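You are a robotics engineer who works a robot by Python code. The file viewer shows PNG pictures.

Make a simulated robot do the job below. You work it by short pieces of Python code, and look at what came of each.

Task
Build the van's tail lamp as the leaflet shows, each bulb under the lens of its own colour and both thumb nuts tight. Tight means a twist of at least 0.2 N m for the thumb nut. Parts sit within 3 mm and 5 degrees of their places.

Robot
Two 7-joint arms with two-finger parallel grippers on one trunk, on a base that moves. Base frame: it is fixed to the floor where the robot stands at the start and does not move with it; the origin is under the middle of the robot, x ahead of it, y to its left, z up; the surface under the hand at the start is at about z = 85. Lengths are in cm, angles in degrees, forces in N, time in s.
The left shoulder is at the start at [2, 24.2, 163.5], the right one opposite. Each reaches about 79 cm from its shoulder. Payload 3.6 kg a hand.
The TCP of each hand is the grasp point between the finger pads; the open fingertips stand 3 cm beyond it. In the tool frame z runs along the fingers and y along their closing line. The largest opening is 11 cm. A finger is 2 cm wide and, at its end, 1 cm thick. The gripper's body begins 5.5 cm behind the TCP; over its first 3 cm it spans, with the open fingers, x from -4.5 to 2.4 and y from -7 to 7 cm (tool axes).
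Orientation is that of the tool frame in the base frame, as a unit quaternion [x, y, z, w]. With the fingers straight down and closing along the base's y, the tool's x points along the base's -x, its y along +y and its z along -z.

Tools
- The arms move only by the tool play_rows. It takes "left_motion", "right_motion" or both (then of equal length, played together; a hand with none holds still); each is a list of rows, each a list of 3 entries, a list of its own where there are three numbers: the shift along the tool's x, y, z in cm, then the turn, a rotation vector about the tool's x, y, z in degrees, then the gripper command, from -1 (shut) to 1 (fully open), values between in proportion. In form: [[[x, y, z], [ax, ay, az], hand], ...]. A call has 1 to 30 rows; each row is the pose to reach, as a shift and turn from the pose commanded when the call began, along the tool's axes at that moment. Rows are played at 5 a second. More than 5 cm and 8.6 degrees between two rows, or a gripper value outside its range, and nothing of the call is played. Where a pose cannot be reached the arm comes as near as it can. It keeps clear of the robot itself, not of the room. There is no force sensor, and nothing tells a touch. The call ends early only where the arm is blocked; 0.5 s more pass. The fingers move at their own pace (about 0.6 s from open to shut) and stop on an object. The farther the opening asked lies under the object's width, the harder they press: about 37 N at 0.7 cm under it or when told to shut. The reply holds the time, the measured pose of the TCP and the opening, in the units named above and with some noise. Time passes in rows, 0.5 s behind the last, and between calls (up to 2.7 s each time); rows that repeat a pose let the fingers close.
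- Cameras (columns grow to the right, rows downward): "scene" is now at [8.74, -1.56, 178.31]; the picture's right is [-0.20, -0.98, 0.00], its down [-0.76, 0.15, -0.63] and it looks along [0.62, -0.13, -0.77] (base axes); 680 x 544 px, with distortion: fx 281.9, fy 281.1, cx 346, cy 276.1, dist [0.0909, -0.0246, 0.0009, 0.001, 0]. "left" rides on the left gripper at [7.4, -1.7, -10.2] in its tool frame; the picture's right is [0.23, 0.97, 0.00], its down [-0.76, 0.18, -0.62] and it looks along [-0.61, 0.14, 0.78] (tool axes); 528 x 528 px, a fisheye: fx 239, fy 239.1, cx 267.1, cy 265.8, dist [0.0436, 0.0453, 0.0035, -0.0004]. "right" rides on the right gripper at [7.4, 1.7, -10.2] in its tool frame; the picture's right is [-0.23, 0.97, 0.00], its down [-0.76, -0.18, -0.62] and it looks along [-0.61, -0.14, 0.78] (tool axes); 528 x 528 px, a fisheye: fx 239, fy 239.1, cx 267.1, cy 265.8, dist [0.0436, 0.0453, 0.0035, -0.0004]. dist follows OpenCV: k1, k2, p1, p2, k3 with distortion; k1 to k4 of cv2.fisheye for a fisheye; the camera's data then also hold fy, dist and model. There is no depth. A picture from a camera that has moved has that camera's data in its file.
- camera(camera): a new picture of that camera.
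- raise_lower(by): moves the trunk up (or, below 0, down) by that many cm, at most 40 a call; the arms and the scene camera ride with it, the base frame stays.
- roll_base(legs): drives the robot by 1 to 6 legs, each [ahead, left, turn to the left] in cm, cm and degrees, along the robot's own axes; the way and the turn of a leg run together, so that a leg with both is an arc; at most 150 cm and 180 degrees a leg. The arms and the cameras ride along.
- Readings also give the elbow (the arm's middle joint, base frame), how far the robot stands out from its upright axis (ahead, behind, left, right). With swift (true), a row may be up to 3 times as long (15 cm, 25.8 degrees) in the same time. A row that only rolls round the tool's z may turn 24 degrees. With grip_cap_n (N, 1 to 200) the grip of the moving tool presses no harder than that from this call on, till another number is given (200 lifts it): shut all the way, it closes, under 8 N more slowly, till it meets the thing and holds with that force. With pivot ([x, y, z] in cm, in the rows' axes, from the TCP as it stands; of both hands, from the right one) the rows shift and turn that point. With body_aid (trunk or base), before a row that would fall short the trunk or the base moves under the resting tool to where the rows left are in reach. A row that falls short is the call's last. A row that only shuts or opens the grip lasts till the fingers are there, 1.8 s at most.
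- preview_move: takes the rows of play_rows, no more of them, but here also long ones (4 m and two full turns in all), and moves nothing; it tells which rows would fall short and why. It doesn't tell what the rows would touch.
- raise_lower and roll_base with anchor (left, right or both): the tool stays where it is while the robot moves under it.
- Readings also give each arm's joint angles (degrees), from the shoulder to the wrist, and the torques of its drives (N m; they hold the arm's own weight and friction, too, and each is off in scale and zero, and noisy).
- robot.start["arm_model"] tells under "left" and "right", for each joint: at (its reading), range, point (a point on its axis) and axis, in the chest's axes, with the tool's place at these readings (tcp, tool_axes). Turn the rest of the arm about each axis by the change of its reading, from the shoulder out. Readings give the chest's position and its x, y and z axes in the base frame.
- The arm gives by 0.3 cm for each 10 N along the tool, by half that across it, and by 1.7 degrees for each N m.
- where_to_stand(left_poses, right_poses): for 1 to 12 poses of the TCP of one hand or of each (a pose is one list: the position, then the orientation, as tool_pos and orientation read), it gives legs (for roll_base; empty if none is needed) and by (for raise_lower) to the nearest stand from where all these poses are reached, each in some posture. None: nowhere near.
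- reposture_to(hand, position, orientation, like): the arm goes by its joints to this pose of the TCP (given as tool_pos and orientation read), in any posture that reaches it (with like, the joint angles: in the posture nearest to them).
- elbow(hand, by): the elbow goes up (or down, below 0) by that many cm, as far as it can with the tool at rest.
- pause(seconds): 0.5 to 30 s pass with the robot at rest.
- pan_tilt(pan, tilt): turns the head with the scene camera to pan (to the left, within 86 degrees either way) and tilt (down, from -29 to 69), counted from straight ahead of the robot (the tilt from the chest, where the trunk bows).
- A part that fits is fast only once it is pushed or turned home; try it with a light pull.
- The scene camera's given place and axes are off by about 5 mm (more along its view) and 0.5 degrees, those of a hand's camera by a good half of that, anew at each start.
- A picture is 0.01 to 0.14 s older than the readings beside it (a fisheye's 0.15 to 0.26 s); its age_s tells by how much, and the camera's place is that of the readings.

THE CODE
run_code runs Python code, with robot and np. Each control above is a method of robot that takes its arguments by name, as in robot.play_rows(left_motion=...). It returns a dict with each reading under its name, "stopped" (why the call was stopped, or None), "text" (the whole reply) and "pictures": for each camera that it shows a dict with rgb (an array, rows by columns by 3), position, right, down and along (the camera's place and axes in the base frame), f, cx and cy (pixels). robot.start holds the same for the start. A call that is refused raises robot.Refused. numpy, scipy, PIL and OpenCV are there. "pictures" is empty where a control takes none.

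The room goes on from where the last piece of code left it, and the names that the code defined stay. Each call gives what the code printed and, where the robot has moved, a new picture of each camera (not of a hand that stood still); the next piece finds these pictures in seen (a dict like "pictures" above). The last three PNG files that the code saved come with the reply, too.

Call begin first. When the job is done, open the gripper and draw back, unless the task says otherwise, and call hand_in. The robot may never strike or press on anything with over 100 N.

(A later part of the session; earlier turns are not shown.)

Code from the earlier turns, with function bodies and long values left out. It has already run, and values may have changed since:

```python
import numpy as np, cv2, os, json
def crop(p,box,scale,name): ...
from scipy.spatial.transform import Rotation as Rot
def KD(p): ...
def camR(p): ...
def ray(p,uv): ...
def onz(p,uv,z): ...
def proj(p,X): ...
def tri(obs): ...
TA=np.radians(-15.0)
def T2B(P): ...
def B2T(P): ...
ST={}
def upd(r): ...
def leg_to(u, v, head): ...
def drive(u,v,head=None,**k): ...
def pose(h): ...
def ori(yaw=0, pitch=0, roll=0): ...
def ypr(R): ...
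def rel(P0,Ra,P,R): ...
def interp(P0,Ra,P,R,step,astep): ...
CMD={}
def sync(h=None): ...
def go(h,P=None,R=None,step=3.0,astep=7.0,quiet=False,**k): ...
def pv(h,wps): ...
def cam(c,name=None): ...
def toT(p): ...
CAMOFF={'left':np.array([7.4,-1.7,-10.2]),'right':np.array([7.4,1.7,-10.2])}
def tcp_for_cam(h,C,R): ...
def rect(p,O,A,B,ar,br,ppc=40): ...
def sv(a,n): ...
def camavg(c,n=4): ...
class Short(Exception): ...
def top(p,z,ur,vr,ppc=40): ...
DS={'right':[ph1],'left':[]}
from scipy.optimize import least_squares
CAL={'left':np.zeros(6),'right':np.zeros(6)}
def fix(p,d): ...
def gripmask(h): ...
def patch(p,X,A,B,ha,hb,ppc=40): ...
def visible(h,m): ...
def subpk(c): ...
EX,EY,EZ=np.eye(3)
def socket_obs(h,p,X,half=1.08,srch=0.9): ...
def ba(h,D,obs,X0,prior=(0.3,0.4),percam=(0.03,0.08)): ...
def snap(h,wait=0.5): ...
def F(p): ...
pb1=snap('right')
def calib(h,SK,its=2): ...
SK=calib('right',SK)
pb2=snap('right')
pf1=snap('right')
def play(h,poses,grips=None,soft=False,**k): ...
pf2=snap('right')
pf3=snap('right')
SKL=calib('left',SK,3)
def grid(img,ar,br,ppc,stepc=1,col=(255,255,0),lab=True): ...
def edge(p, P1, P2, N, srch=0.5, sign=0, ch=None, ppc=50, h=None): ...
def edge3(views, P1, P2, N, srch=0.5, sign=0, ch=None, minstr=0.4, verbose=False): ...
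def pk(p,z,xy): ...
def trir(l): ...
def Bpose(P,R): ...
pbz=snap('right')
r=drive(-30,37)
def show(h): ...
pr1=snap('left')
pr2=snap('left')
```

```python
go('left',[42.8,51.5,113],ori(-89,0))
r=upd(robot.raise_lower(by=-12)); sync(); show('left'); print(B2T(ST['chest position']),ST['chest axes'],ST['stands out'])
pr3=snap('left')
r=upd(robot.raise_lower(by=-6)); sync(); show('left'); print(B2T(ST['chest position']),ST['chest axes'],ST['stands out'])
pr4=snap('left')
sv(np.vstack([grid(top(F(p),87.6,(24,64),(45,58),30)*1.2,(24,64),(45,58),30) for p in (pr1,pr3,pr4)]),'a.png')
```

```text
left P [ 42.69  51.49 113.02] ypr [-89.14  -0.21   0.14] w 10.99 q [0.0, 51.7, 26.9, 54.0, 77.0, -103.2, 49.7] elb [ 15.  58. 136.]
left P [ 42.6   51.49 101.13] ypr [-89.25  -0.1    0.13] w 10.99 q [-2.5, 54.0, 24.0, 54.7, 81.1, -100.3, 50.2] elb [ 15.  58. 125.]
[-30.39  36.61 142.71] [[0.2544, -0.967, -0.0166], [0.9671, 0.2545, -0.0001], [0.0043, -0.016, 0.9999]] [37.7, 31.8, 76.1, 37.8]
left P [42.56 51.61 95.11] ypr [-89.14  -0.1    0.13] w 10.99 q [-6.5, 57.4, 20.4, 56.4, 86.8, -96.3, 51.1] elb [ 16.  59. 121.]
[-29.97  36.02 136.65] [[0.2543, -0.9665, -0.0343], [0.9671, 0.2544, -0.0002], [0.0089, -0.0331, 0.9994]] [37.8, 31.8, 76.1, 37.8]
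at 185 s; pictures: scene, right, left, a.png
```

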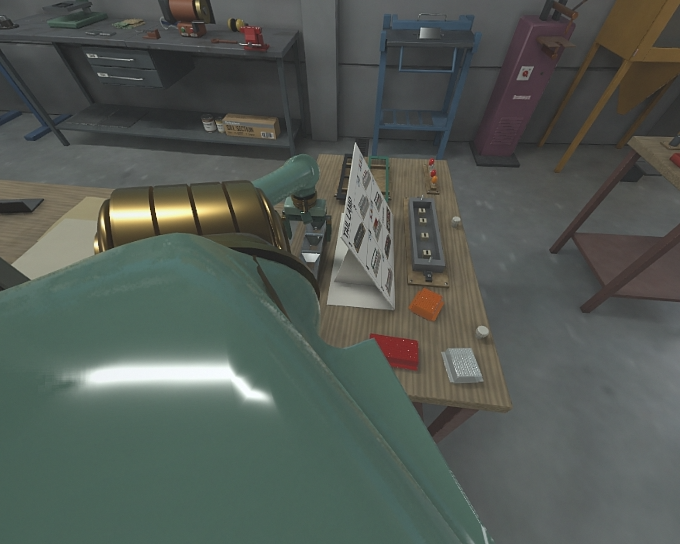

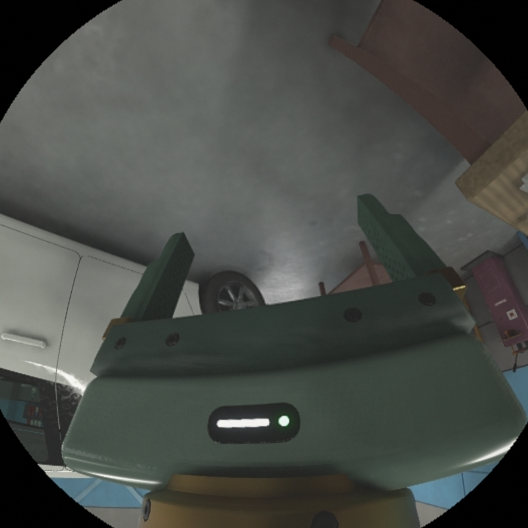

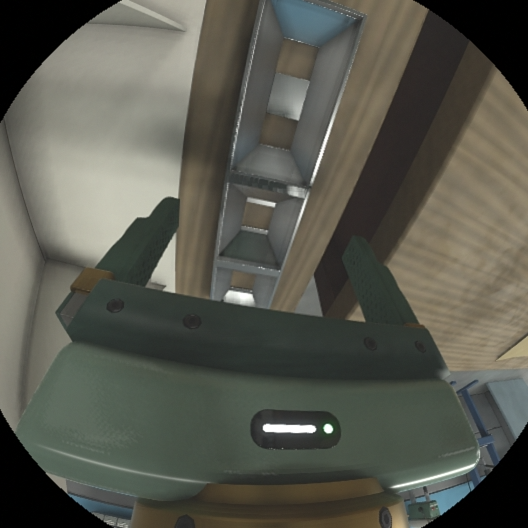

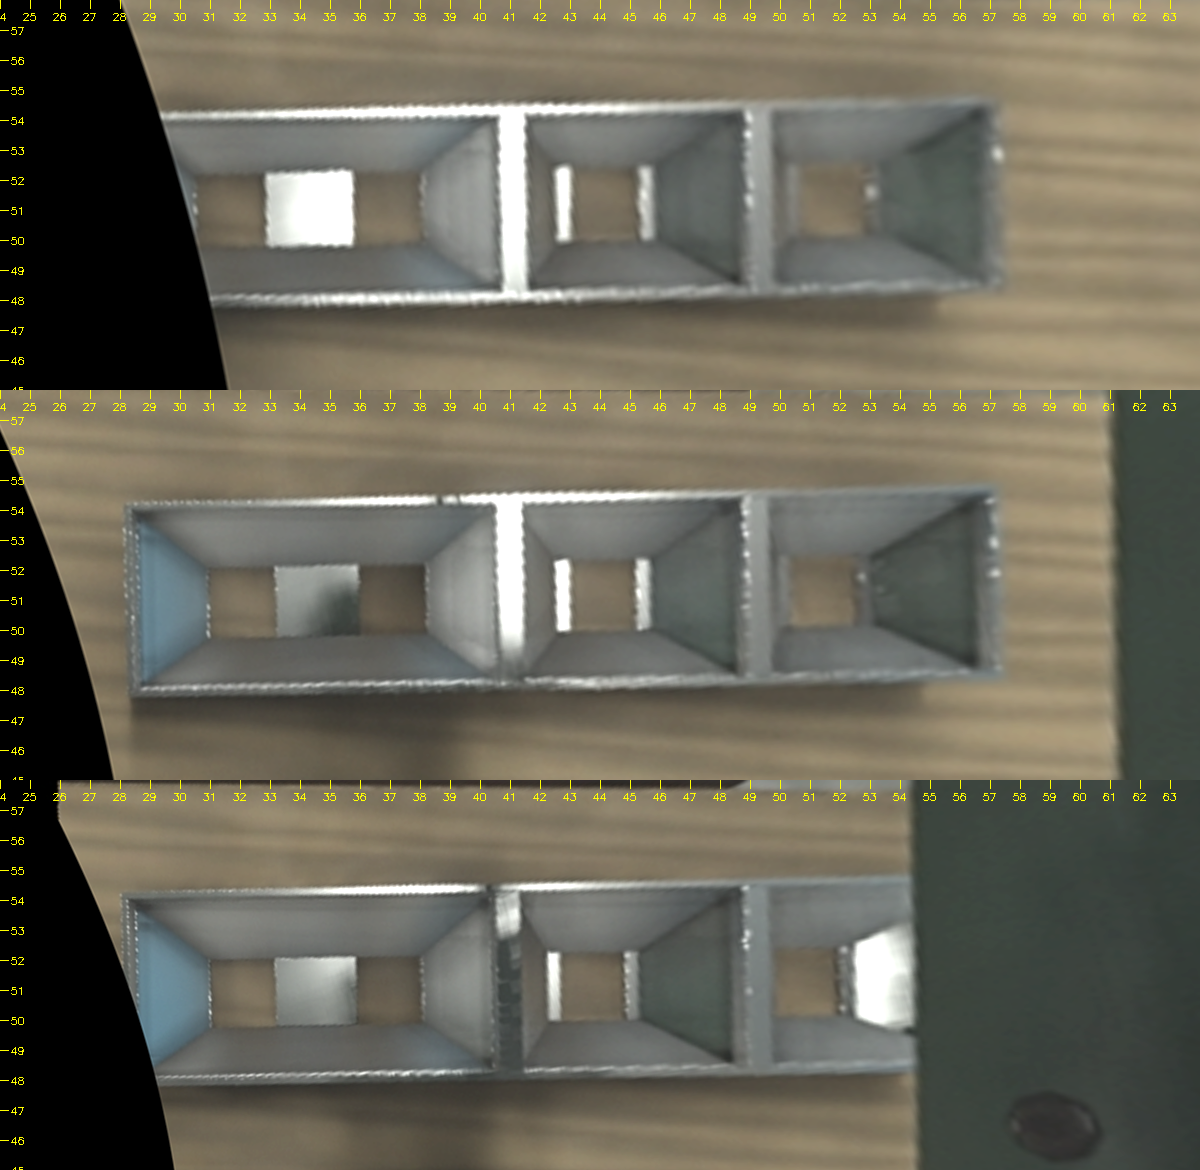

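```python
def rectfit(views,c,yaw,hl,hw,z,srch=0.4,ch=None,segl=None,signs=(0,0,0,0),wseg=0.6):
    a=np.radians(yaw); U=np.array([np.cos(a),np.sin(a),0]); V=np.array([-np.sin(a),np.cos(a),0]); c=np.array([c[0],c[1],0.])
    H=lambda x,y: c+x*U+y*V+z*EZ; out={}
    segl=segl or [(-hl*.85,-hl*.45),(-hl*.2,hl*.2),(hl*.45,hl*.85)]
    items=[('L',H(-hl,-hw*wseg),H(-hl,hw*wseg),-U,signs[0]),('R',H(hl,-hw*wseg),H(hl,hw*wseg),U,signs[1])]
    for i,(x1,x2) in enumerate(segl): items+=[('N%d'%i,H(x1,-hw),H(x2,-hw),-V,signs[2]),('F%d'%i,H(x1,hw),H(x2,hw),V,signs[3])]
    for n,A,B,N,sg in items:
        row=[]
        for p in views:
            e=edge(F(p),A,B,N,srch,sg,ch,h=p['h'] if p.get('w',11)>10.5 else None)
            row.append(np.nan if e is None else e[0])
        out[n]=np.array(row); print(n,out[n])
    return out
WOOD=[1,0,-1]   # red minus blue: high on wood
o=rectfit([pr1,pr2,pr3,pr4],(42.78,51.3),1.15,14.55,3.3,87.6,0.5,WOOD,signs=(1,1,1,1))
def grip(h,g,n=4,**k):
    P,R=CMD[h]; r=play(h,[(P,R)]*n,[g]*n,**k); print('grip',h,g,'w',ST[h+'_gripper_width']); return r
def gw(w): return float(np.clip(w/11*2-1,-1,1))
def toolview(p,z,xr=(-4,8),yr=(-8,8),ppc=50):
    P,R=p['tool']; return grid(rect(F(p),P+z*R[:,2],R[:,1],R[:,0],yr,xr,ppc)*1.3,yr,xr,ppc)
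grip('left',gw(8.5)); pg1=snap('left')
sv(np.vstack([toolview(p,3,(-4,4)) for p in (pr4,pg1)]),'a.png')
```

```text
L [  nan  0.08 -0.39   nan]
R [0.08 0.06 0.09  nan]
N0 [  nan  0.06 -0.01 -0.05]
F0 [-0.06 -0.03 -0.03 -0.01]
N1 [ 0.04 -0.01 -0.03 -0.04]
F1 [-0.07  0.01 -0.03  0.02]
N2 [ 0.05 -0.04 -0.03   nan]
F2 [-0.1  -0.03 -0.05   nan]
grip left 0.5454545454545454 w 8.51
at 187 s; pictures: scene, left, a.png
```

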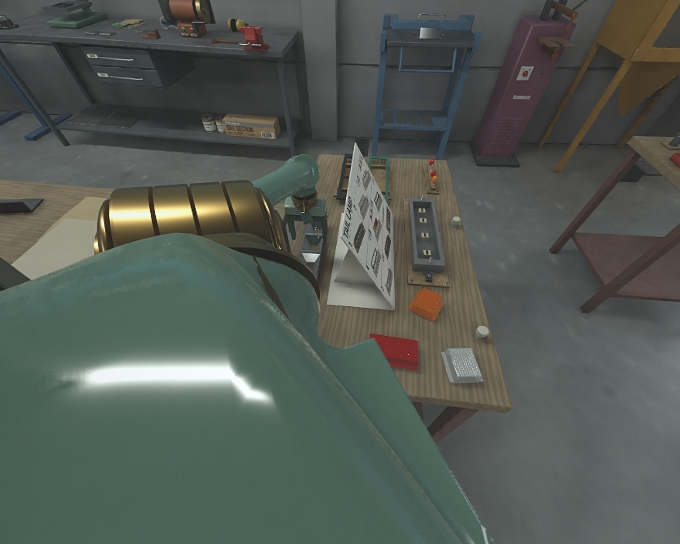

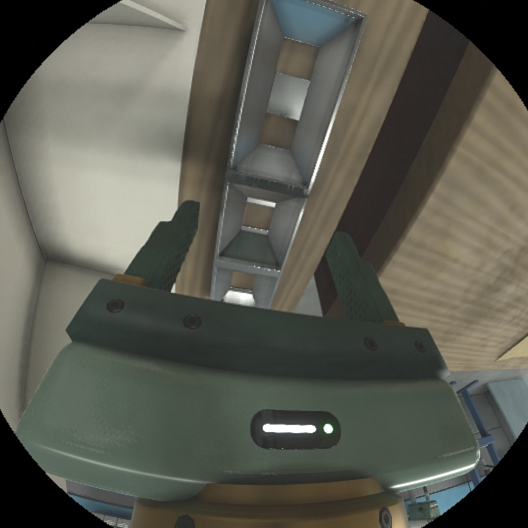

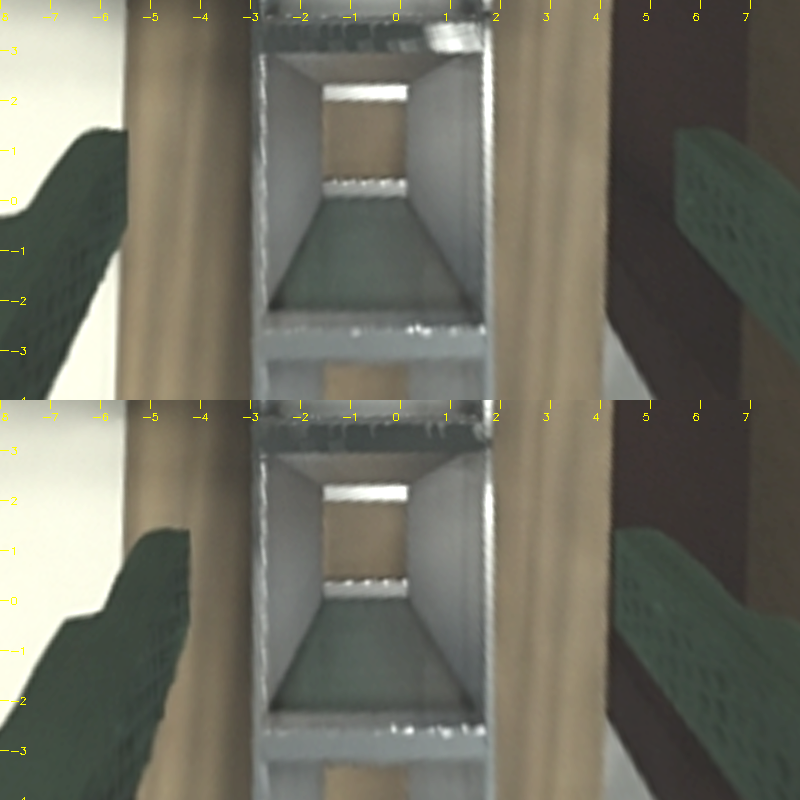

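```python
sv(np.vstack([toolview(p,3,(-4,4)) for p in (pb1,pf1,DS['left'][9])]),'a.png')
crop(DS['left'][0],(90,170,430,350),4,'b.png')
print(CAL)
```

```text
{'left': array([-0.02, -0.17,  0.18, -0.28,  0.26, -0.16]), 'right': array([-0.25,  0.1 ,  0.16, -0.71,  0.3 ,  0.28])}
at 187 s; pictures: a.png, b.png
```

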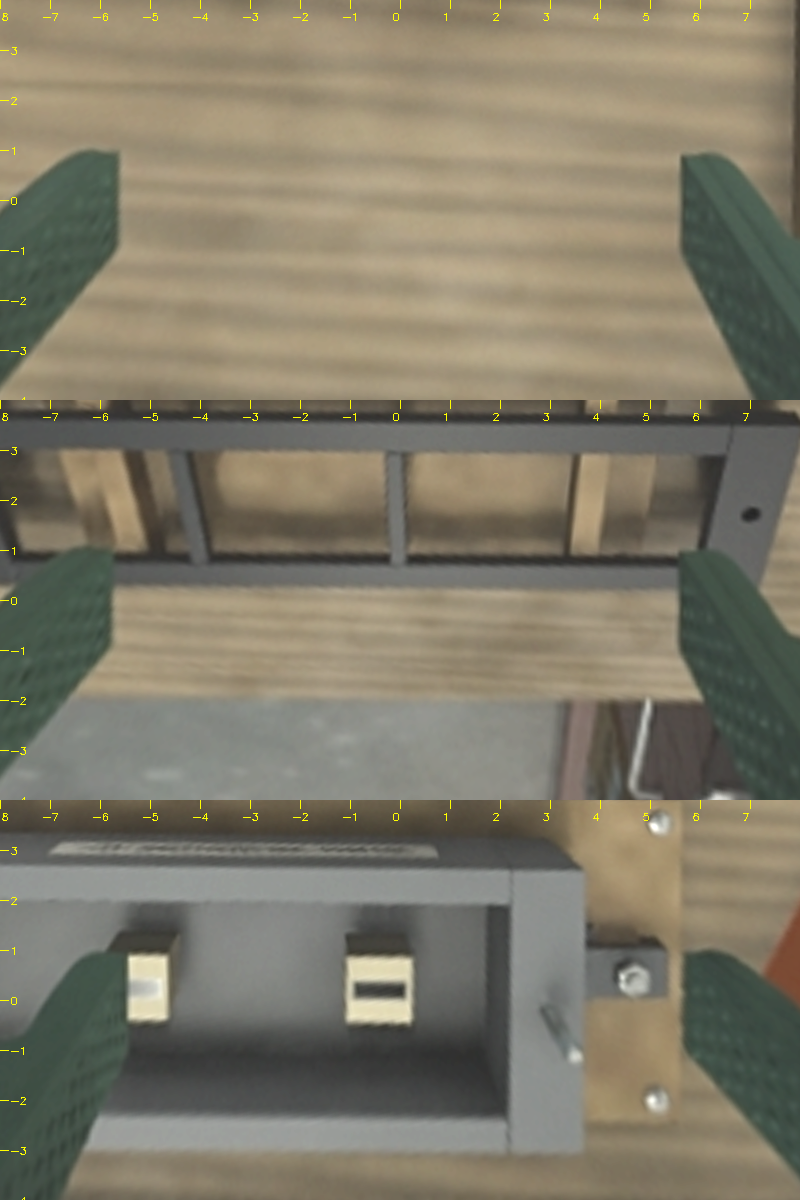

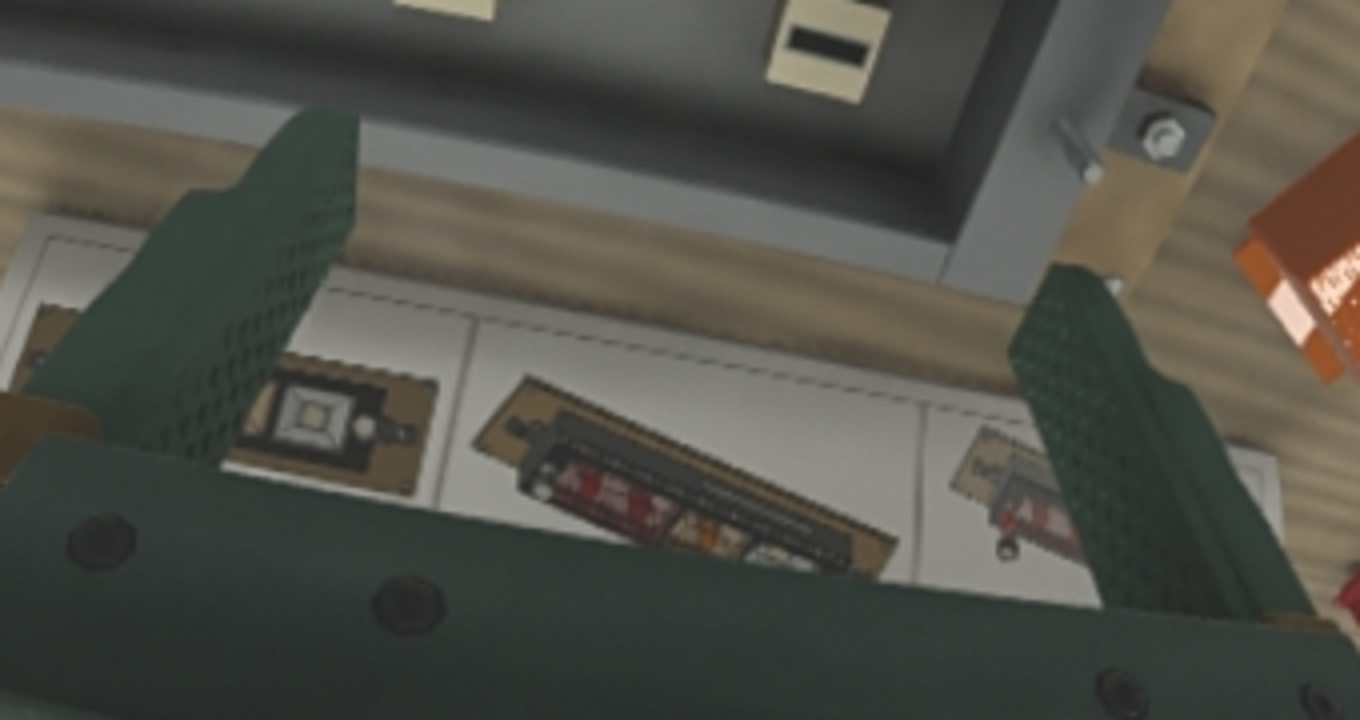

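```python
def camintool(p):
    P,R=p['tool']; return R.T@(p['position']-P), R.T@camR(p)
ref={h:camintool([q for q in DS[h] if 'tool' in q][0])[1] for h in DS}
for p in [q for q in DS['right'] if 'tool' in q]+[pb1,pb2,pf1,pf2,pf3,pbz]+DS['left']+[pr1,pr2,pr3,pr4,pg1]:
    t,Rr=camintool(p); print(p['h'],t,Rot.from_matrix(ref[p['h']].T@Rr).as_rotvec(degrees=True))
for i in range(4):
    r=upd(robot.pause(seconds=0.5)); q=cam('left'); print(pose('left')[0],q['position'],ST['robot x, y, heading'],ST['chest position'])
```

```text
right [  7.2    1.65 -10.34] [0. 0. 0.]
right [  7.5    1.79 -10.08] [-0.06 -0.01  0.14]
right [  7.35   1.81 -10.24] [ 0.12  0.04 -0.05]
right [  7.21   1.72 -10.16] [0.07 0.07 0.06]
right [  7.36   1.84 -10.12] [-0.04 -0.1   0.04]
right [  7.34   1.6  -10.18] [0.04 0.06 0.01]
right [  7.38   1.7  -10.1 ] [0.1  0.21 0.12]
right [  7.41   1.74 -10.23] [0.07 0.02 0.14]
right [  7.2    1.68 -10.37] [0.08 0.03 0.12]
right [  7.55   1.64 -10.32] [-0.    0.11  0.15]
right [  7.26   1.63 -10.23] [ 0.16 -0.04  0.08]
right [  7.43   1.61 -10.36] [-0.01  0.11  0.12]
right [  7.31   1.73 -10.17] [-0.14  0.14  0.06]
left [  7.28  -1.58 -10.19] [0. 0. 0.]
left [ 7.33 -1.61 -9.94] [0.21 0.2  0.  ]
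left [  7.27  -1.3  -10.15] [0.26 0.11 0.08]
left [  7.23  -1.6  -10.13] [ 0.2   0.03 -0.04]
left [  7.1   -1.71 -10.05] [0.11 0.19 0.  ]
left [  7.3   -1.55 -10.09] [ 0.16 -0.02  0.14]
left [  7.46  -1.62 -10.17] [0.11 0.18 0.04]
left [  7.43  -1.53 -10.27] [ 0.03  0.12 -0.14]
left [  7.65  -1.64 -10.07] [ 0.14  0.19 -0.13]
left [  7.25  -1.57 -10.18] [ 0.14  0.03 -0.07]
left [  7.12  -1.53 -10.23] [ 0.05  0.11 -0.11]
left [  7.22  -1.82 -10.17] [ 0.19  0.08 -0.06]
left [  7.22  -1.53 -10.19] [0.15 0.06 0.05]
left [  7.55  -1.6  -10.26] [ 0.22  0.06 -0.05]
left [  7.57  -1.5  -10.11] [0.21 0.16 0.  ]
left [  7.52  -1.61 -10.08] [ 0.07  0.15 -0.04]
left [ 7.65 -1.66 -9.99] [0.04 0.09 0.08]
left [ 7.64 -1.65 -9.99] [0.05 0.1  0.08]
[42.67 51.5  95.11] [ 35.08  49.75 105.12] [-5.3, 5.64, -75.5] [-5.02, 4.34, 136.65]
[42.67 51.5  95.11] [ 35.08  49.75 105.12] [-5.3, 5.64, -75.5] [-5.02, 4.34, 136.65]
[42.67 51.5  95.11] [ 35.08  49.75 105.12] [-5.3, 5.64, -75.5] [-5.02, 4.34, 136.65]
[42.67 51.5  95.1 ] [ 35.08  49.75 105.12] [-5.3, 5.64, -75.5] [-5.02, 4.34, 136.65]
at 189 s; pictures: scene
```

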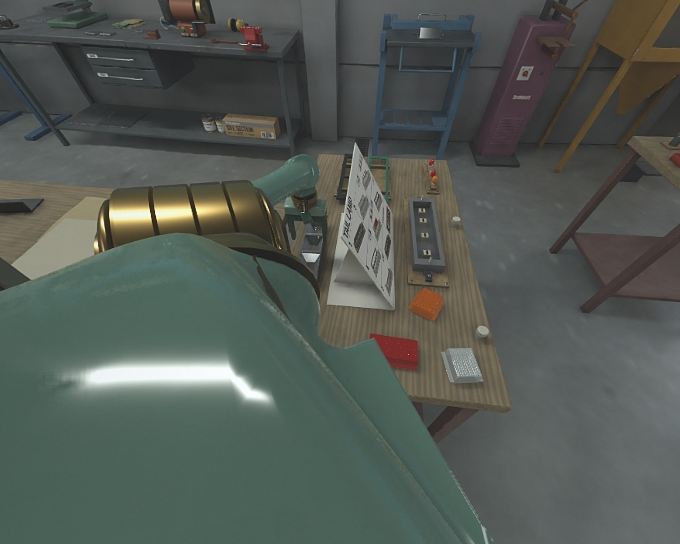

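```python
vl=[([46,16,98],ori(0,0)),([46,22,102],ori(0,35)),([46,14,101],ori(0,5,20)),([44,14,101],ori(0,5,-20)),([44,6,101],ori(0,-12)),([40,12,99],ori(-45,0)),([38,14,99],ori(-90,0)),([42,14,103],ori(-90,25)),([38,14,100],ori(-130,0)),([44,10,100],ori(0,0)),([44,10,100],ori(45,0)),([46,12,100],ori(80,0)),([52,16,99],ori(0,10))]
vr=[([60,16,97],ori(0,0)),([68,12,99],ori(45,0)),([72,12,99],ori(90,0)),([66,14,104],ori(30,20)),([76,14,100],ori(0,0)),([74,10,100],ori(-45,0)),([62,10,100],ori(-80,0)),([52,16,100],ori(0,10)),([60,22,102],ori(0,35)),([60,14,101],ori(0,5,25)),([62,14,101],ori(0,5,-25)),([62,6,102],ori(0,-15)),([64,14,104],ori(90,30)),([70,14,100],ori(135,0)),([80,14,102],ori(60,0))]
MT={}
rv=lambda a: Rot.from_rotvec(np.radians(a)).as_matrix()
for h,vs in(('left',vl),('right',vr)):
    def f(x):
        out=[]
        for (P,R),p in zip(vs,DS[h]):
            Rw=rv(x[9:12]); P2=Rw@(np.array(P,float)-[50,14,100])+[50,14,100]+x[6:9]; R2=Rw@R
            out+=list(P2+R2@x[:3]-p['position'])+list(0.3*Rot.from_matrix((R2@ref[h]@rv(x[3:6])).T@camR(p)).as_rotvec(degrees=True))
        return np.array(out)
    r=least_squares(f,np.r_[CAMOFF[h],np.zeros(9)]); print(h,r.x,'\n',r.fun.reshape(-1,6).std(0)); MT[h]=(r.x[:3],ref[h]@rv(r.x[3:6])); print(MT[h][1].T.round(3).tolist())
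def toolfromcam(p,h=None):
    t,Rm=MT[h or p['h']]; R=camR(p)@Rm.T; return p['position']-R@t,R
def toolview(p,z,xr=(-4,8),yr=(-8,8),ppc=50,gain=1.3):
    P,R=toolfromcam(p); return grid(rect(F(p),P+z*R[:,2],R[:,1],R[:,0],yr,xr,ppc)*gain,yr,xr,ppc)
sv(np.vstack([toolview(p,3,(-2,2),(-7,7),80) for p in (pb1,pf1,DS['left'][9],pr4)]),'a.png')
```

```text
left [  7.36  -1.69 -10.18   0.19   0.08   0.03   0.01   0.14  -0.1    0.05   0.03  -0.01] 
 [0.07 0.05 0.07 0.04 0.04 0.03]
[[0.227, 0.974, -0.0], [-0.762, 0.177, -0.623], [-0.607, 0.141, 0.782]]
right [  7.41   1.69 -10.17   0.02   0.2    0.03  -0.01   0.06  -0.07   0.26   0.14  -0.03] 
 [0.06 0.07 0.07 0.04 0.03 0.03]
[[-0.226, 0.974, -0.001], [-0.762, -0.177, -0.623], [-0.607, -0.14, 0.782]]
at 189 s; pictures: a.png
```

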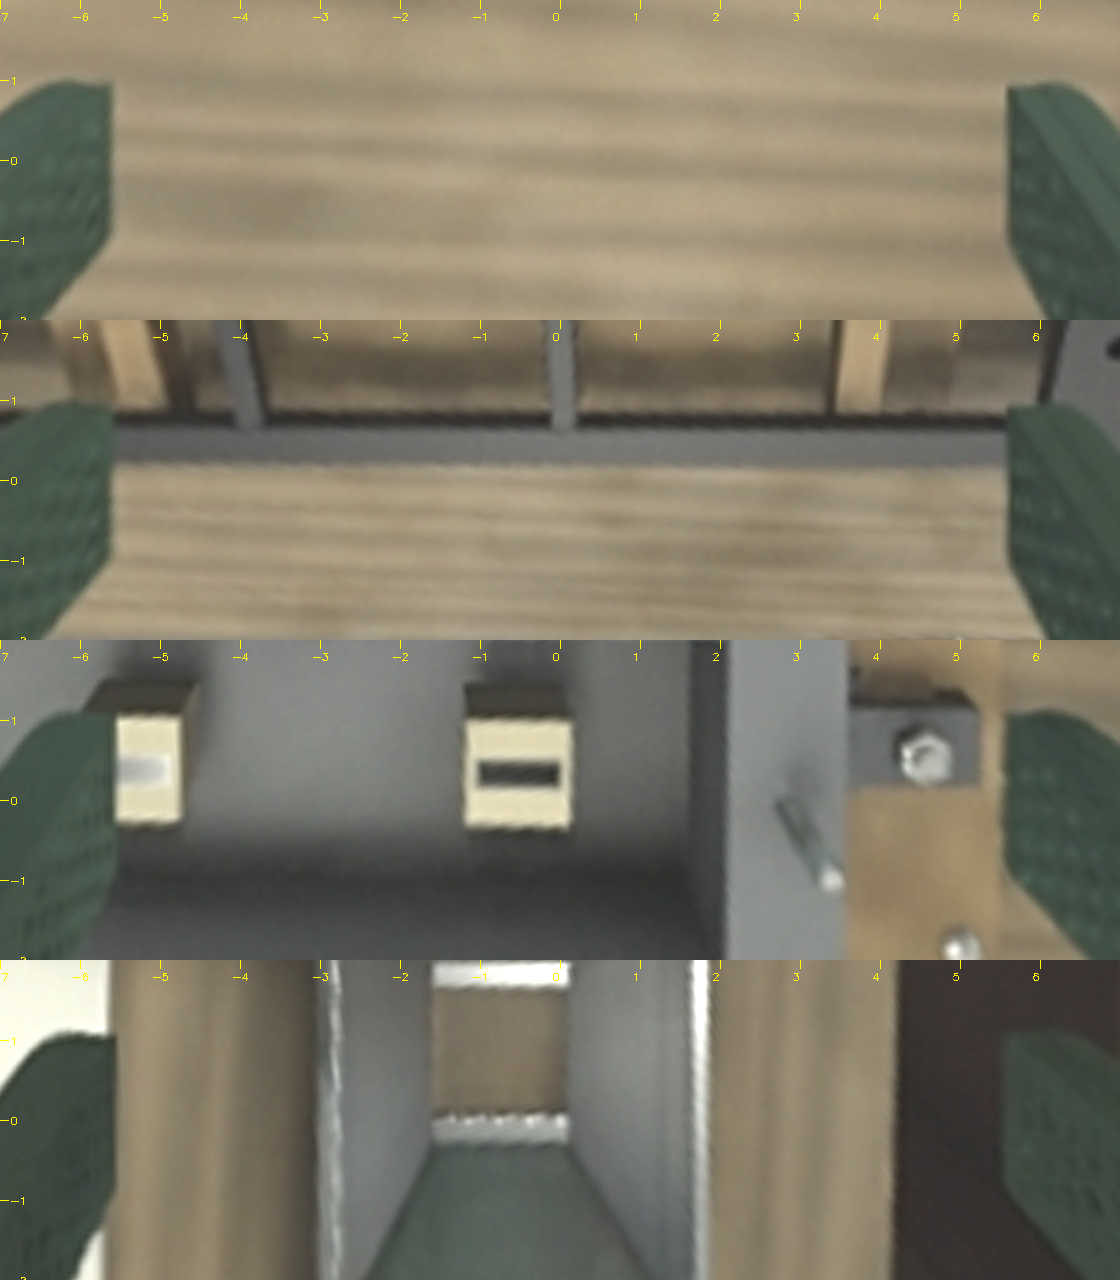

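```python
def now(h): return toolfromcam(cam(h),h)
def sync(h=None):
    for a in ([h] if h else ['left','right']): CMD[a]=now(a)
def show(h):
    P,R=now(h); print(h,'P',P,'ypr',ypr(R),'w',ST[h+'_gripper_width'],'q',ST[h+'_joint angles'],'elb',B2T(ST[h+'_elbow']).round(0))
def fine(h,P,R,n=2,tol=0.03,atol=0.08,**k):
    P=np.array(P,float); go(h,P,R,quiet=True,**k)
    for i in range(n):
        upd(robot.pause(seconds=0.5)); Pm,Rm=now(h)
        if np.linalg.norm(Pm-P)<tol and np.degrees(Rot.from_matrix(Rm.T@R).magnitude())<atol: break
        CMD[h]=(Pm,Rm); go(h,P,R,quiet=True)
    show(h)
sync()
RC=np.array([42.80,51.30,87.6]); RY=1.1
fine('left',[RC[0],RC[1],92.5],ori(-90+RY,0))
fine('left',[RC[0],RC[1],89.6],ori(-90+RY,0),step=1.0)
pg2=snap('left'); sv(toolview(pg2,2.0,(-8,14),(-7,7),45),'a.png')
```

```text
left P [42.83 51.29 92.6 ] ypr [-88.59  -0.01  -0.43] w 8.51 q [0.4, 55.7, 15.6, 48.9, 82.6, -92.4, 46.9] elb [ 16.  57. 120.]
left P [42.9  51.37 89.74] ypr [-88.77   0.05   0.08] w 8.51 q [5.9, 53.5, 12.6, 40.6, 78.7, -86.7, 39.9] elb [ 16.  55. 119.]
at 196 s; pictures: scene, left, a.png
```

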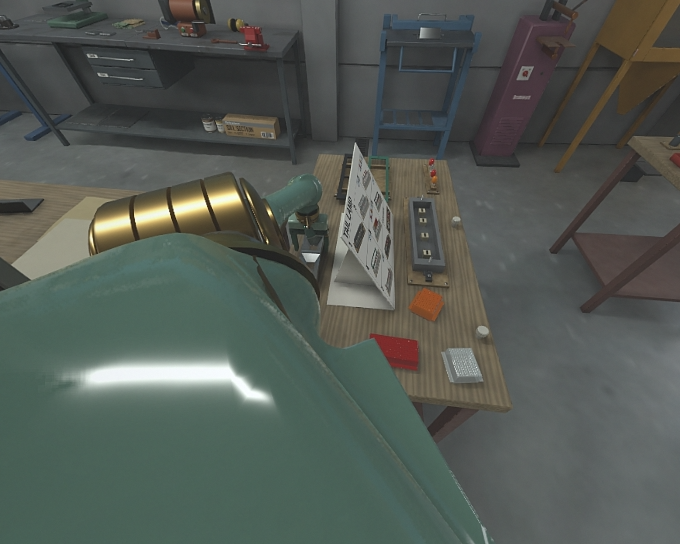

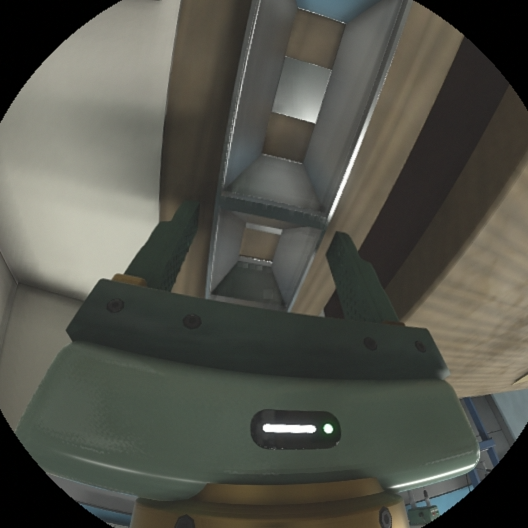

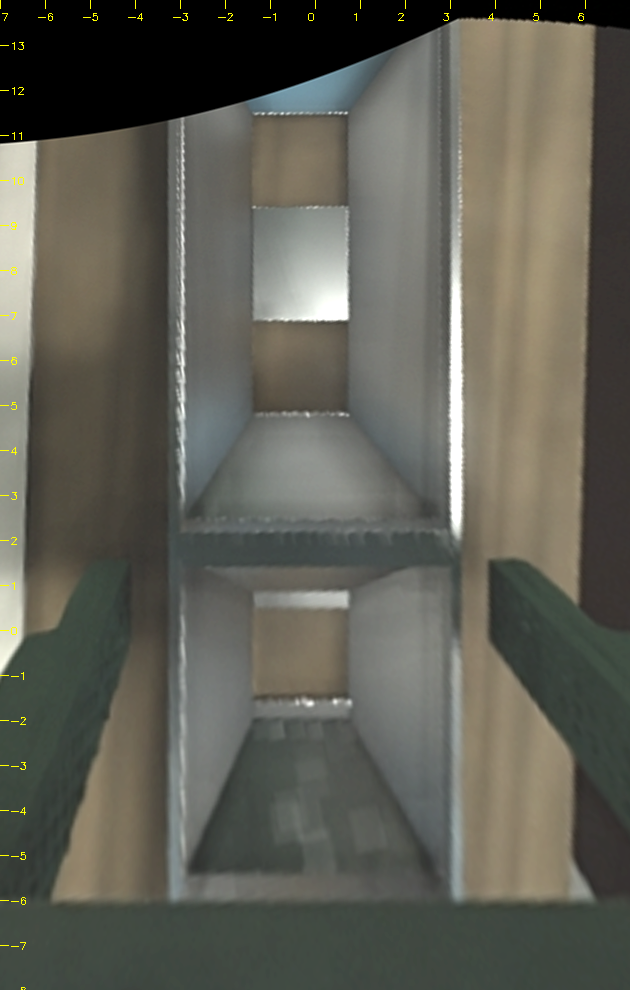

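```python
def withtool(p,P,R,h):
    q=dict(p); t,Rm=MT[h]; q['position']=np.array(P,float)+R@t; q['right'],q['down'],q['along']=(R@Rm).T; return q
for h,vs,SKx in(('left',vl,SKL),('right',vr,SK)):
    D=DS[h]; obs=[]
    for v,p in enumerate(D):
        for k,X in enumerate(SKx):
            o=socket_obs(h,fix(p,CAL[h]),X)
            if o is not None: obs.append((v,k,o))
    for name,DD in (('cam',D),('cmd',[withtool(p,P,R,h) for p,(P,R) in zip(D,vs)])):
        def f(x):
            out=[]
            for v,k,uv in obs:
                q=dict(DD[v]); Rw=rv(x[18:21]); 
                out+=list(proj(fix(q,x[:6]),x[6+3*k:9+3*k])-uv)
            return np.r_[out,x[18:21]]
        r=least_squares(f,np.r_[CAL[h],np.ravel(SKx),0,0,0]); print(h,name,np.sqrt(np.mean(r.fun[:-3]**2)),r.x[:6],r.x[6:9])
print(CMD['left'][0],ypr(CMD['left'][1]))
for i in range(5):
    go('left',[42.8,51.3,89.6+0.5*(i%2)],ori(-90+RY,0),quiet=True); robot.pause(seconds=0.5); q=snap('left'); P,R=toolfromcam(q)
    e1=edge(F(withtool(q,[0,0,0],np.eye(3),'left')|{'h':'left'}),[4,3.27,2+0.5*(i%2)],[9,3.27,2+0.5*(i%2)],[0,1,0],0.3,1,WOOD)
    print(P,ypr(R),pose('left')[0],e1)
```

```text
left cam 0.5711675496864623 [-0.03 -0.12  0.24  0.03  0.31 -0.16] [43.7  14.58 87.87]
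left cmd 0.4181228566812947 [-0.22 -0.08  0.05 -0.39  0.69  0.09] [43.71 14.45 88.31]
right cam 0.49281650586443093 [-0.44  0.07  0.18 -0.75  0.67  0.48] [43.96 14.43 88.43]
right cmd 0.440299750308123 [-0.16  0.19  0.1  -0.57  0.17  0.13] [43.83 14.37 88.26]
[42.8 51.3 89.6] [-88.9  -0.   -0. ]
[42.89 51.37 89.73] [-88.79   0.06   0.06] [42.93 51.2  89.68] (np.float64(-0.020521439090371133), np.float32(2.159564))
[42.85 51.51 90.1 ] [-88.87   0.03   0.08] [43.01 51.21 90.19] (np.float64(-0.005835028290748596), np.float32(2.3531199))
[42.81 51.37 89.64] [-88.92   0.07   0.05] [43.07 51.24 89.72] (np.float64(-0.0238404706120491), np.float32(2.4906836))
[42.92 51.31 90.13] [-88.98   0.11   0.08] [43.04 51.23 90.13] (np.float64(-0.02562310755252838), np.float32(3.090682))
[42.88 51.3  89.55] [-88.93   0.02   0.01] [43.01 51.18 89.77] (np.float64(0.031182022094726564), np.float32(2.6220984))
at 204 s; pictures: scene
```

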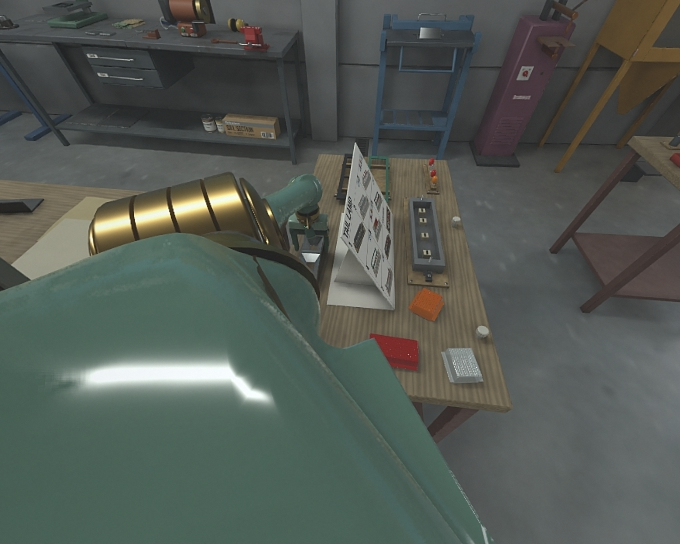

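```python
TIP={'left':[(1.08,-5.55),(-.85,-5.55),(1.08,5.55),(-.85,5.55)],'right':[(.93,-5.6),(-.98,-5.6),(.92,5.6),(-1.0,5.6)]}
def camT(h,d=None):
    base=dict(DS[h][0]); return fix(withtool(base,[0,0,0],np.eye(3),h),CAL[h] if d is None else d)
TIPUV={h:proj(camT(h),np.array([(a,b,3) for a,b in TIP[h]])) for h in TIP}
SKH={}
for h,vs,SKx in(('left',vl,SKL),('right',vr,SK)):
    D=DS[h]; obs=[]
    for v,p in enumerate(D):
        for k,X in enumerate(SKx):
            o=socket_obs(h,fix(p,CAL[h]),X)
            if o is not None: obs.append((v,k,o))
    DD=[withtool(p,P,R,h) for p,(P,R) in zip(D,vs)]; nv=len(D)
    def f(x):
        out=[]; e=x[18:].reshape(nv,6)
        for v,k,uv in obs: out+=list((proj(fix(DD[v],x[:6]+e[v]),x[6+3*k:9+3*k])-uv)/0.15)
        t=onz(camT(h,x[:6]),TIPUV[h],3)
        return np.r_[out,e[:,:3].ravel()/0.035,e[:,3:].ravel()/0.07,t[:,:2].mean(0)/0.02,(abs(t[:,1]).mean()-5.55)/0.04,((t[2:,0].mean()-t[:2,0].mean())/0.03),x[:3]/0.3,x[3:6]/0.4]
    r=least_squares(f,np.r_[CAL[h],np.ravel(SKx),np.zeros(6*nv)]); 
    print(h,r.x[:6],'\n',r.x[6:18].reshape(4,3),'\n',r.x[18:].reshape(nv,6).std(0),onz(camT(h,r.x[:6]),TIPUV[h],3)[:,:2].tolist())
    CAL[h]=r.x[:6]; SKH[h]=r.x[6:18].reshape(4,3); DS[h]=[q|{'h':h} for q in DD]
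def snap(h,wait=0.5,usecmd=True):
    if wait: upd(robot.pause(seconds=wait))
    p=cam(h); p['h']=h; p['w']=ST[h+'_gripper_width']; p['meas']=toolfromcam(p); p['read']=pose(h)
    return withtool(p,*CMD[h],h) if usecmd else p
def now(h):
    P1,R1=toolfromcam(cam(h),h); P2,R2=pose(h)
    return 0.7*P1+0.3*P2, Rot.from_matrix([R1,R2]).mean([0.7,0.3]).as_matrix()
a=cam('left')['rgb'].astype(float); b=cam('left')['rgb'].astype(float); print('noise between frames',(a-b).std())
grip('left',-1,7,grip_cap_n=25)
go('left',CMD['left'][0]+[0,0,2],step=0.7)
ph=snap('left'); sv(toolview(ph,2.0,(-8,14),(-7,7),45),'a.png')
```

```text
left [-0.08 -0.05  0.13 -0.21  0.37 -0.03] 
 [[43.72 14.45 88.25]
 [51.9  14.36 88.25]
 [59.68 14.3  88.23]
 [65.24 14.24 88.25]] 
 [0.02 0.02 0.03 0.04 0.05 0.04] [[0.9865998599532295, -5.588441687465823], [-0.9541647441818526, -5.588518452762893], [0.9660748875780509, 5.602619529400172], [-0.9790115613377957, 5.5995238572818975]]
right [-0.26  0.1   0.17 -0.62  0.37  0.22] 
 [[43.87 14.34 88.26]
 [52.07 14.26 88.32]
 [59.84 14.18 88.35]
 [65.42 14.12 88.35]] 
 [0.02 0.02 0.02 0.04 0.04 0.03] [[0.9410680644425904, -5.5806880491552615], [-0.9638834513449286, -5.576264851028444], [0.9438102134979438, 5.6031872561605915], [-0.9723719549977119, 5.605150036011594]]
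noise between frames 4.9755606914299975
grip left -1 w 6.42
left P [42.89 51.37 91.72] ypr [-88.81  -0.1    0.05] w 6.42 q [1.7, 55.0, 15.0, 46.8, 81.6, -90.7, 44.6] elb [ 16.  57. 119.]
at 208 s; pictures: scene, left, a.png
```

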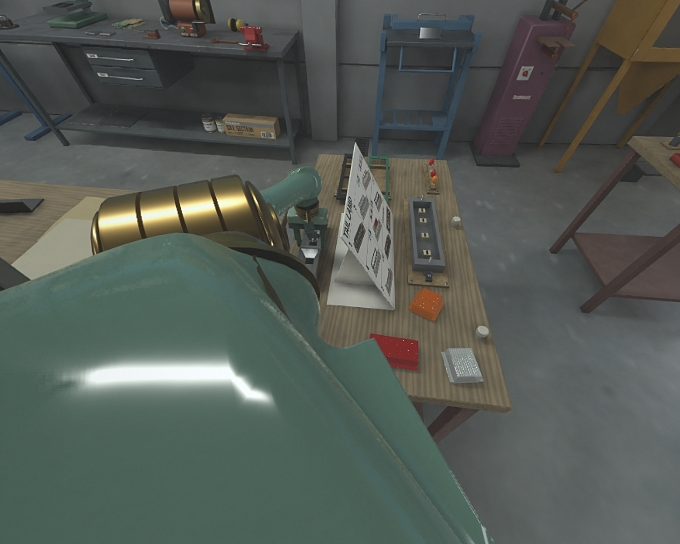

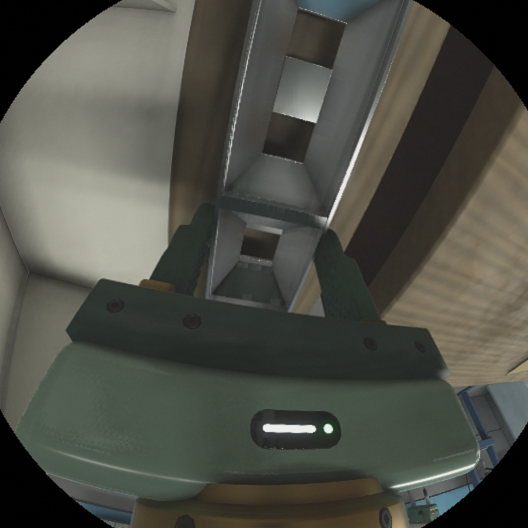

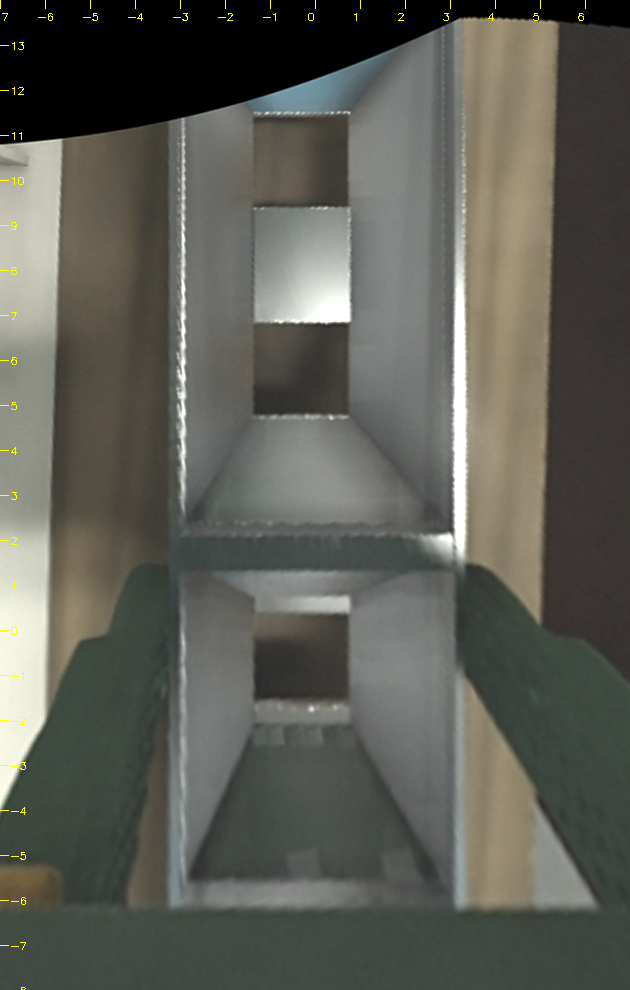

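```python
def snap(h,wait=0.5,usecmd=True,n=4):
    if wait: upd(robot.pause(seconds=wait))
    p=camavg(h,n); p['h']=h; p['w']=ST[h+'_gripper_width']; p['meas']=toolfromcam(p); p['read']=pose(h)
    return withtool(p,*CMD[h],h) if usecmd else p
PH_REFL=snap('left',0)
go('left',CMD['left'][0]+[0,0,3],step=1.5)
r=upd(robot.raise_lower(by=27)); sync(); show('left'); print(r['stopped'],ST['trunk travel left (down, up)'])
```

```text
left P [42.92 51.29 94.62] ypr [-88.94  -0.11  -0.02] w 6.42 q [-3.8, 57.2, 18.7, 54.1, 85.9, -95.8, 50.3] elb [ 16.  59. 120.]
left P [ 42.97  51.34 121.65] ypr [-88.84  -0.06   0.  ] w 6.42 q [-2.3, 59.1, 12.6, 51.7, 87.8, -93.8, 50.2] elb [ 16.  59. 148.]
None [-75.1, 1.3]
at 212 s; pictures: scene, right, left
```

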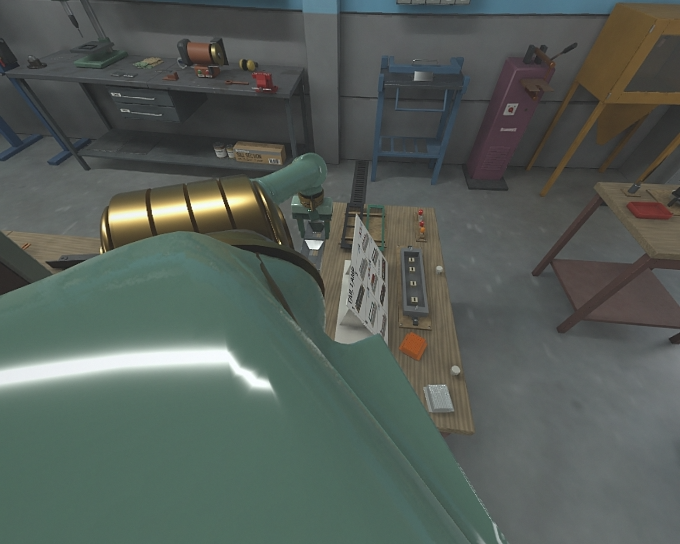

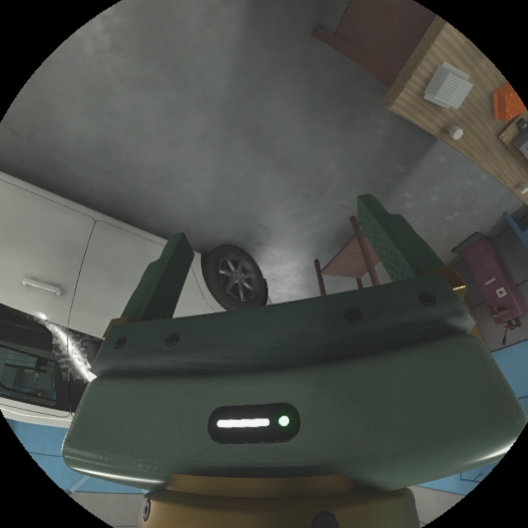

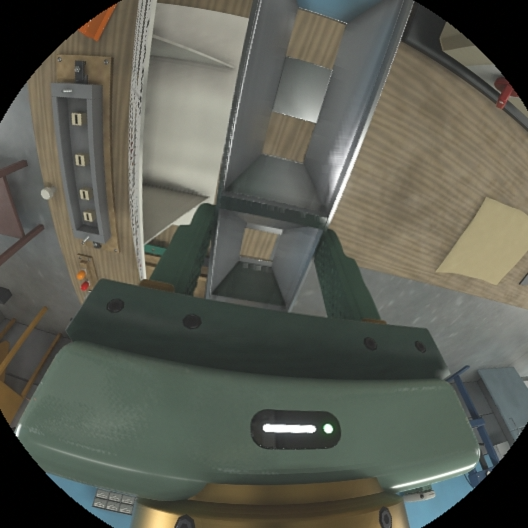

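```python
robot.pan_tilt(pan=20,tilt=55)
r=drive(-42,15); r=drive(-38,-5); sync(); show('left')
def rob(a,l,z):
    x,y,hd=ST['robot x, y, heading']; return B2T([x+a*np.cos(np.radians(hd))-l*np.sin(np.radians(hd)),y+a*np.sin(np.radians(hd))+l*np.cos(np.radians(hd)),z])
def hd(): return ST['robot x, y, heading'][2]-np.degrees(TA)
w=[(rob(42,50,117),ori(hd()-90+65,0)),(rob(46,24,113),ori(hd()-90+75,0))]
pv('left',w)
for P,R in w: go('left',P,R,step=2.5,astep=5)
```

```text
base [-41.5   15.03] -60.3 None
base [-38.43  -4.88] -60.3 None
left P [ 35.36   9.11 121.73] ypr [-88.93  -0.06   0.01] w 6.42 q [-2.3, 59.2, 12.6, 51.7, 87.9, -93.8, 50.2] elb [  8.  17. 148.]
every row is in reach
left P [ 25.74 -16.71 117.1 ] ypr [-85.46  -0.16   0.04] w 6.42 q [23.2, 38.6, -11.8, 60.0, 71.1, -99.6, 85.3] elb [  6.   4. 142.]
left P [  5.12 -33.06 112.95] ypr [-75.39  -0.15   0.16] w 6.42 q [26.6, 13.4, -24.3, 64.0, 53.9, -102.0, 121.6] elb [ -3.  -6. 137.]
at 224 s; pictures: scene, right, left
```

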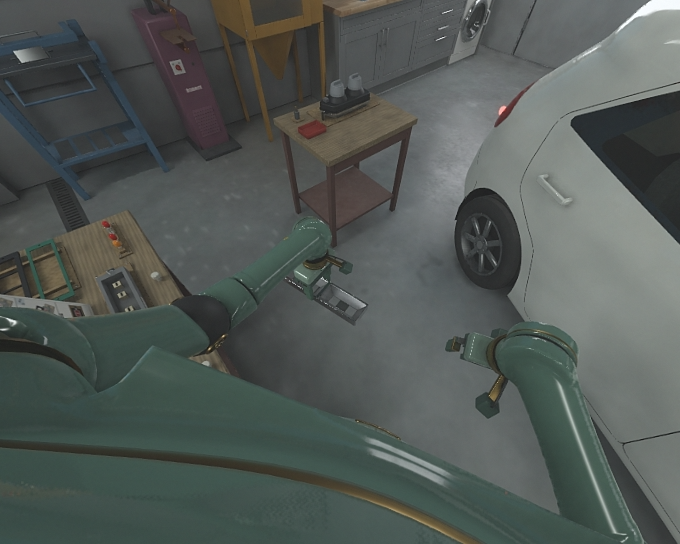

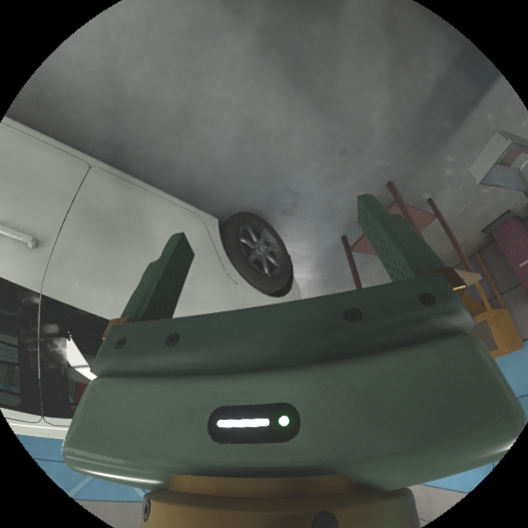

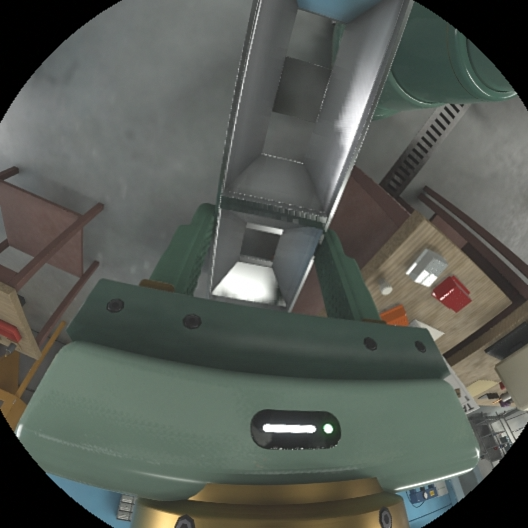

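```python
pc=toT(seen['scene']); print('car',onz(pc,(490,289),0),onz(pc,(510,298),20),onz(pc,(600,415),20))
r=drive(-38,-5,0); r=drive(-28,-38); r=drive(58,-42); r=drive(58,-42,90); r=drive(58,-31,90)
robot.pan_tilt(pan=0,tilt=55)
sync(); show('left'); show('right')
```

```text
car [ -14.06 -163.74    0.  ] [ -27.75 -149.98   20.  ] [ -90.12 -122.6    20.  ]
base [-37.86  -5.57] -0.3000000000000025 None
base [-27.88 -37.67] -0.6000000000000014 None
base [ 57.29 -41.53] 0.09999999999999787 None
base [ 58.21 -42.57] 89.7 None
base [ 57.9  -30.62] 89.7 None
left P [ 34.15  15.63 112.96] ypr [74.82  0.1  -0.13] w 6.42 q [26.7, 13.3, -24.4, 63.9, 53.8, -102.4, 121.9] elb [ 28. -12. 137.]
right P [ 74.93   5.05 123.07] ypr [-0.1  19.9   0.08] w 11.01 q [0.6, 14.9, -25.9, 117.8, 42.5, -115.2, 67.8] elb [ 89. -26. 133.]
at 247 s; pictures: scene, right, left
```

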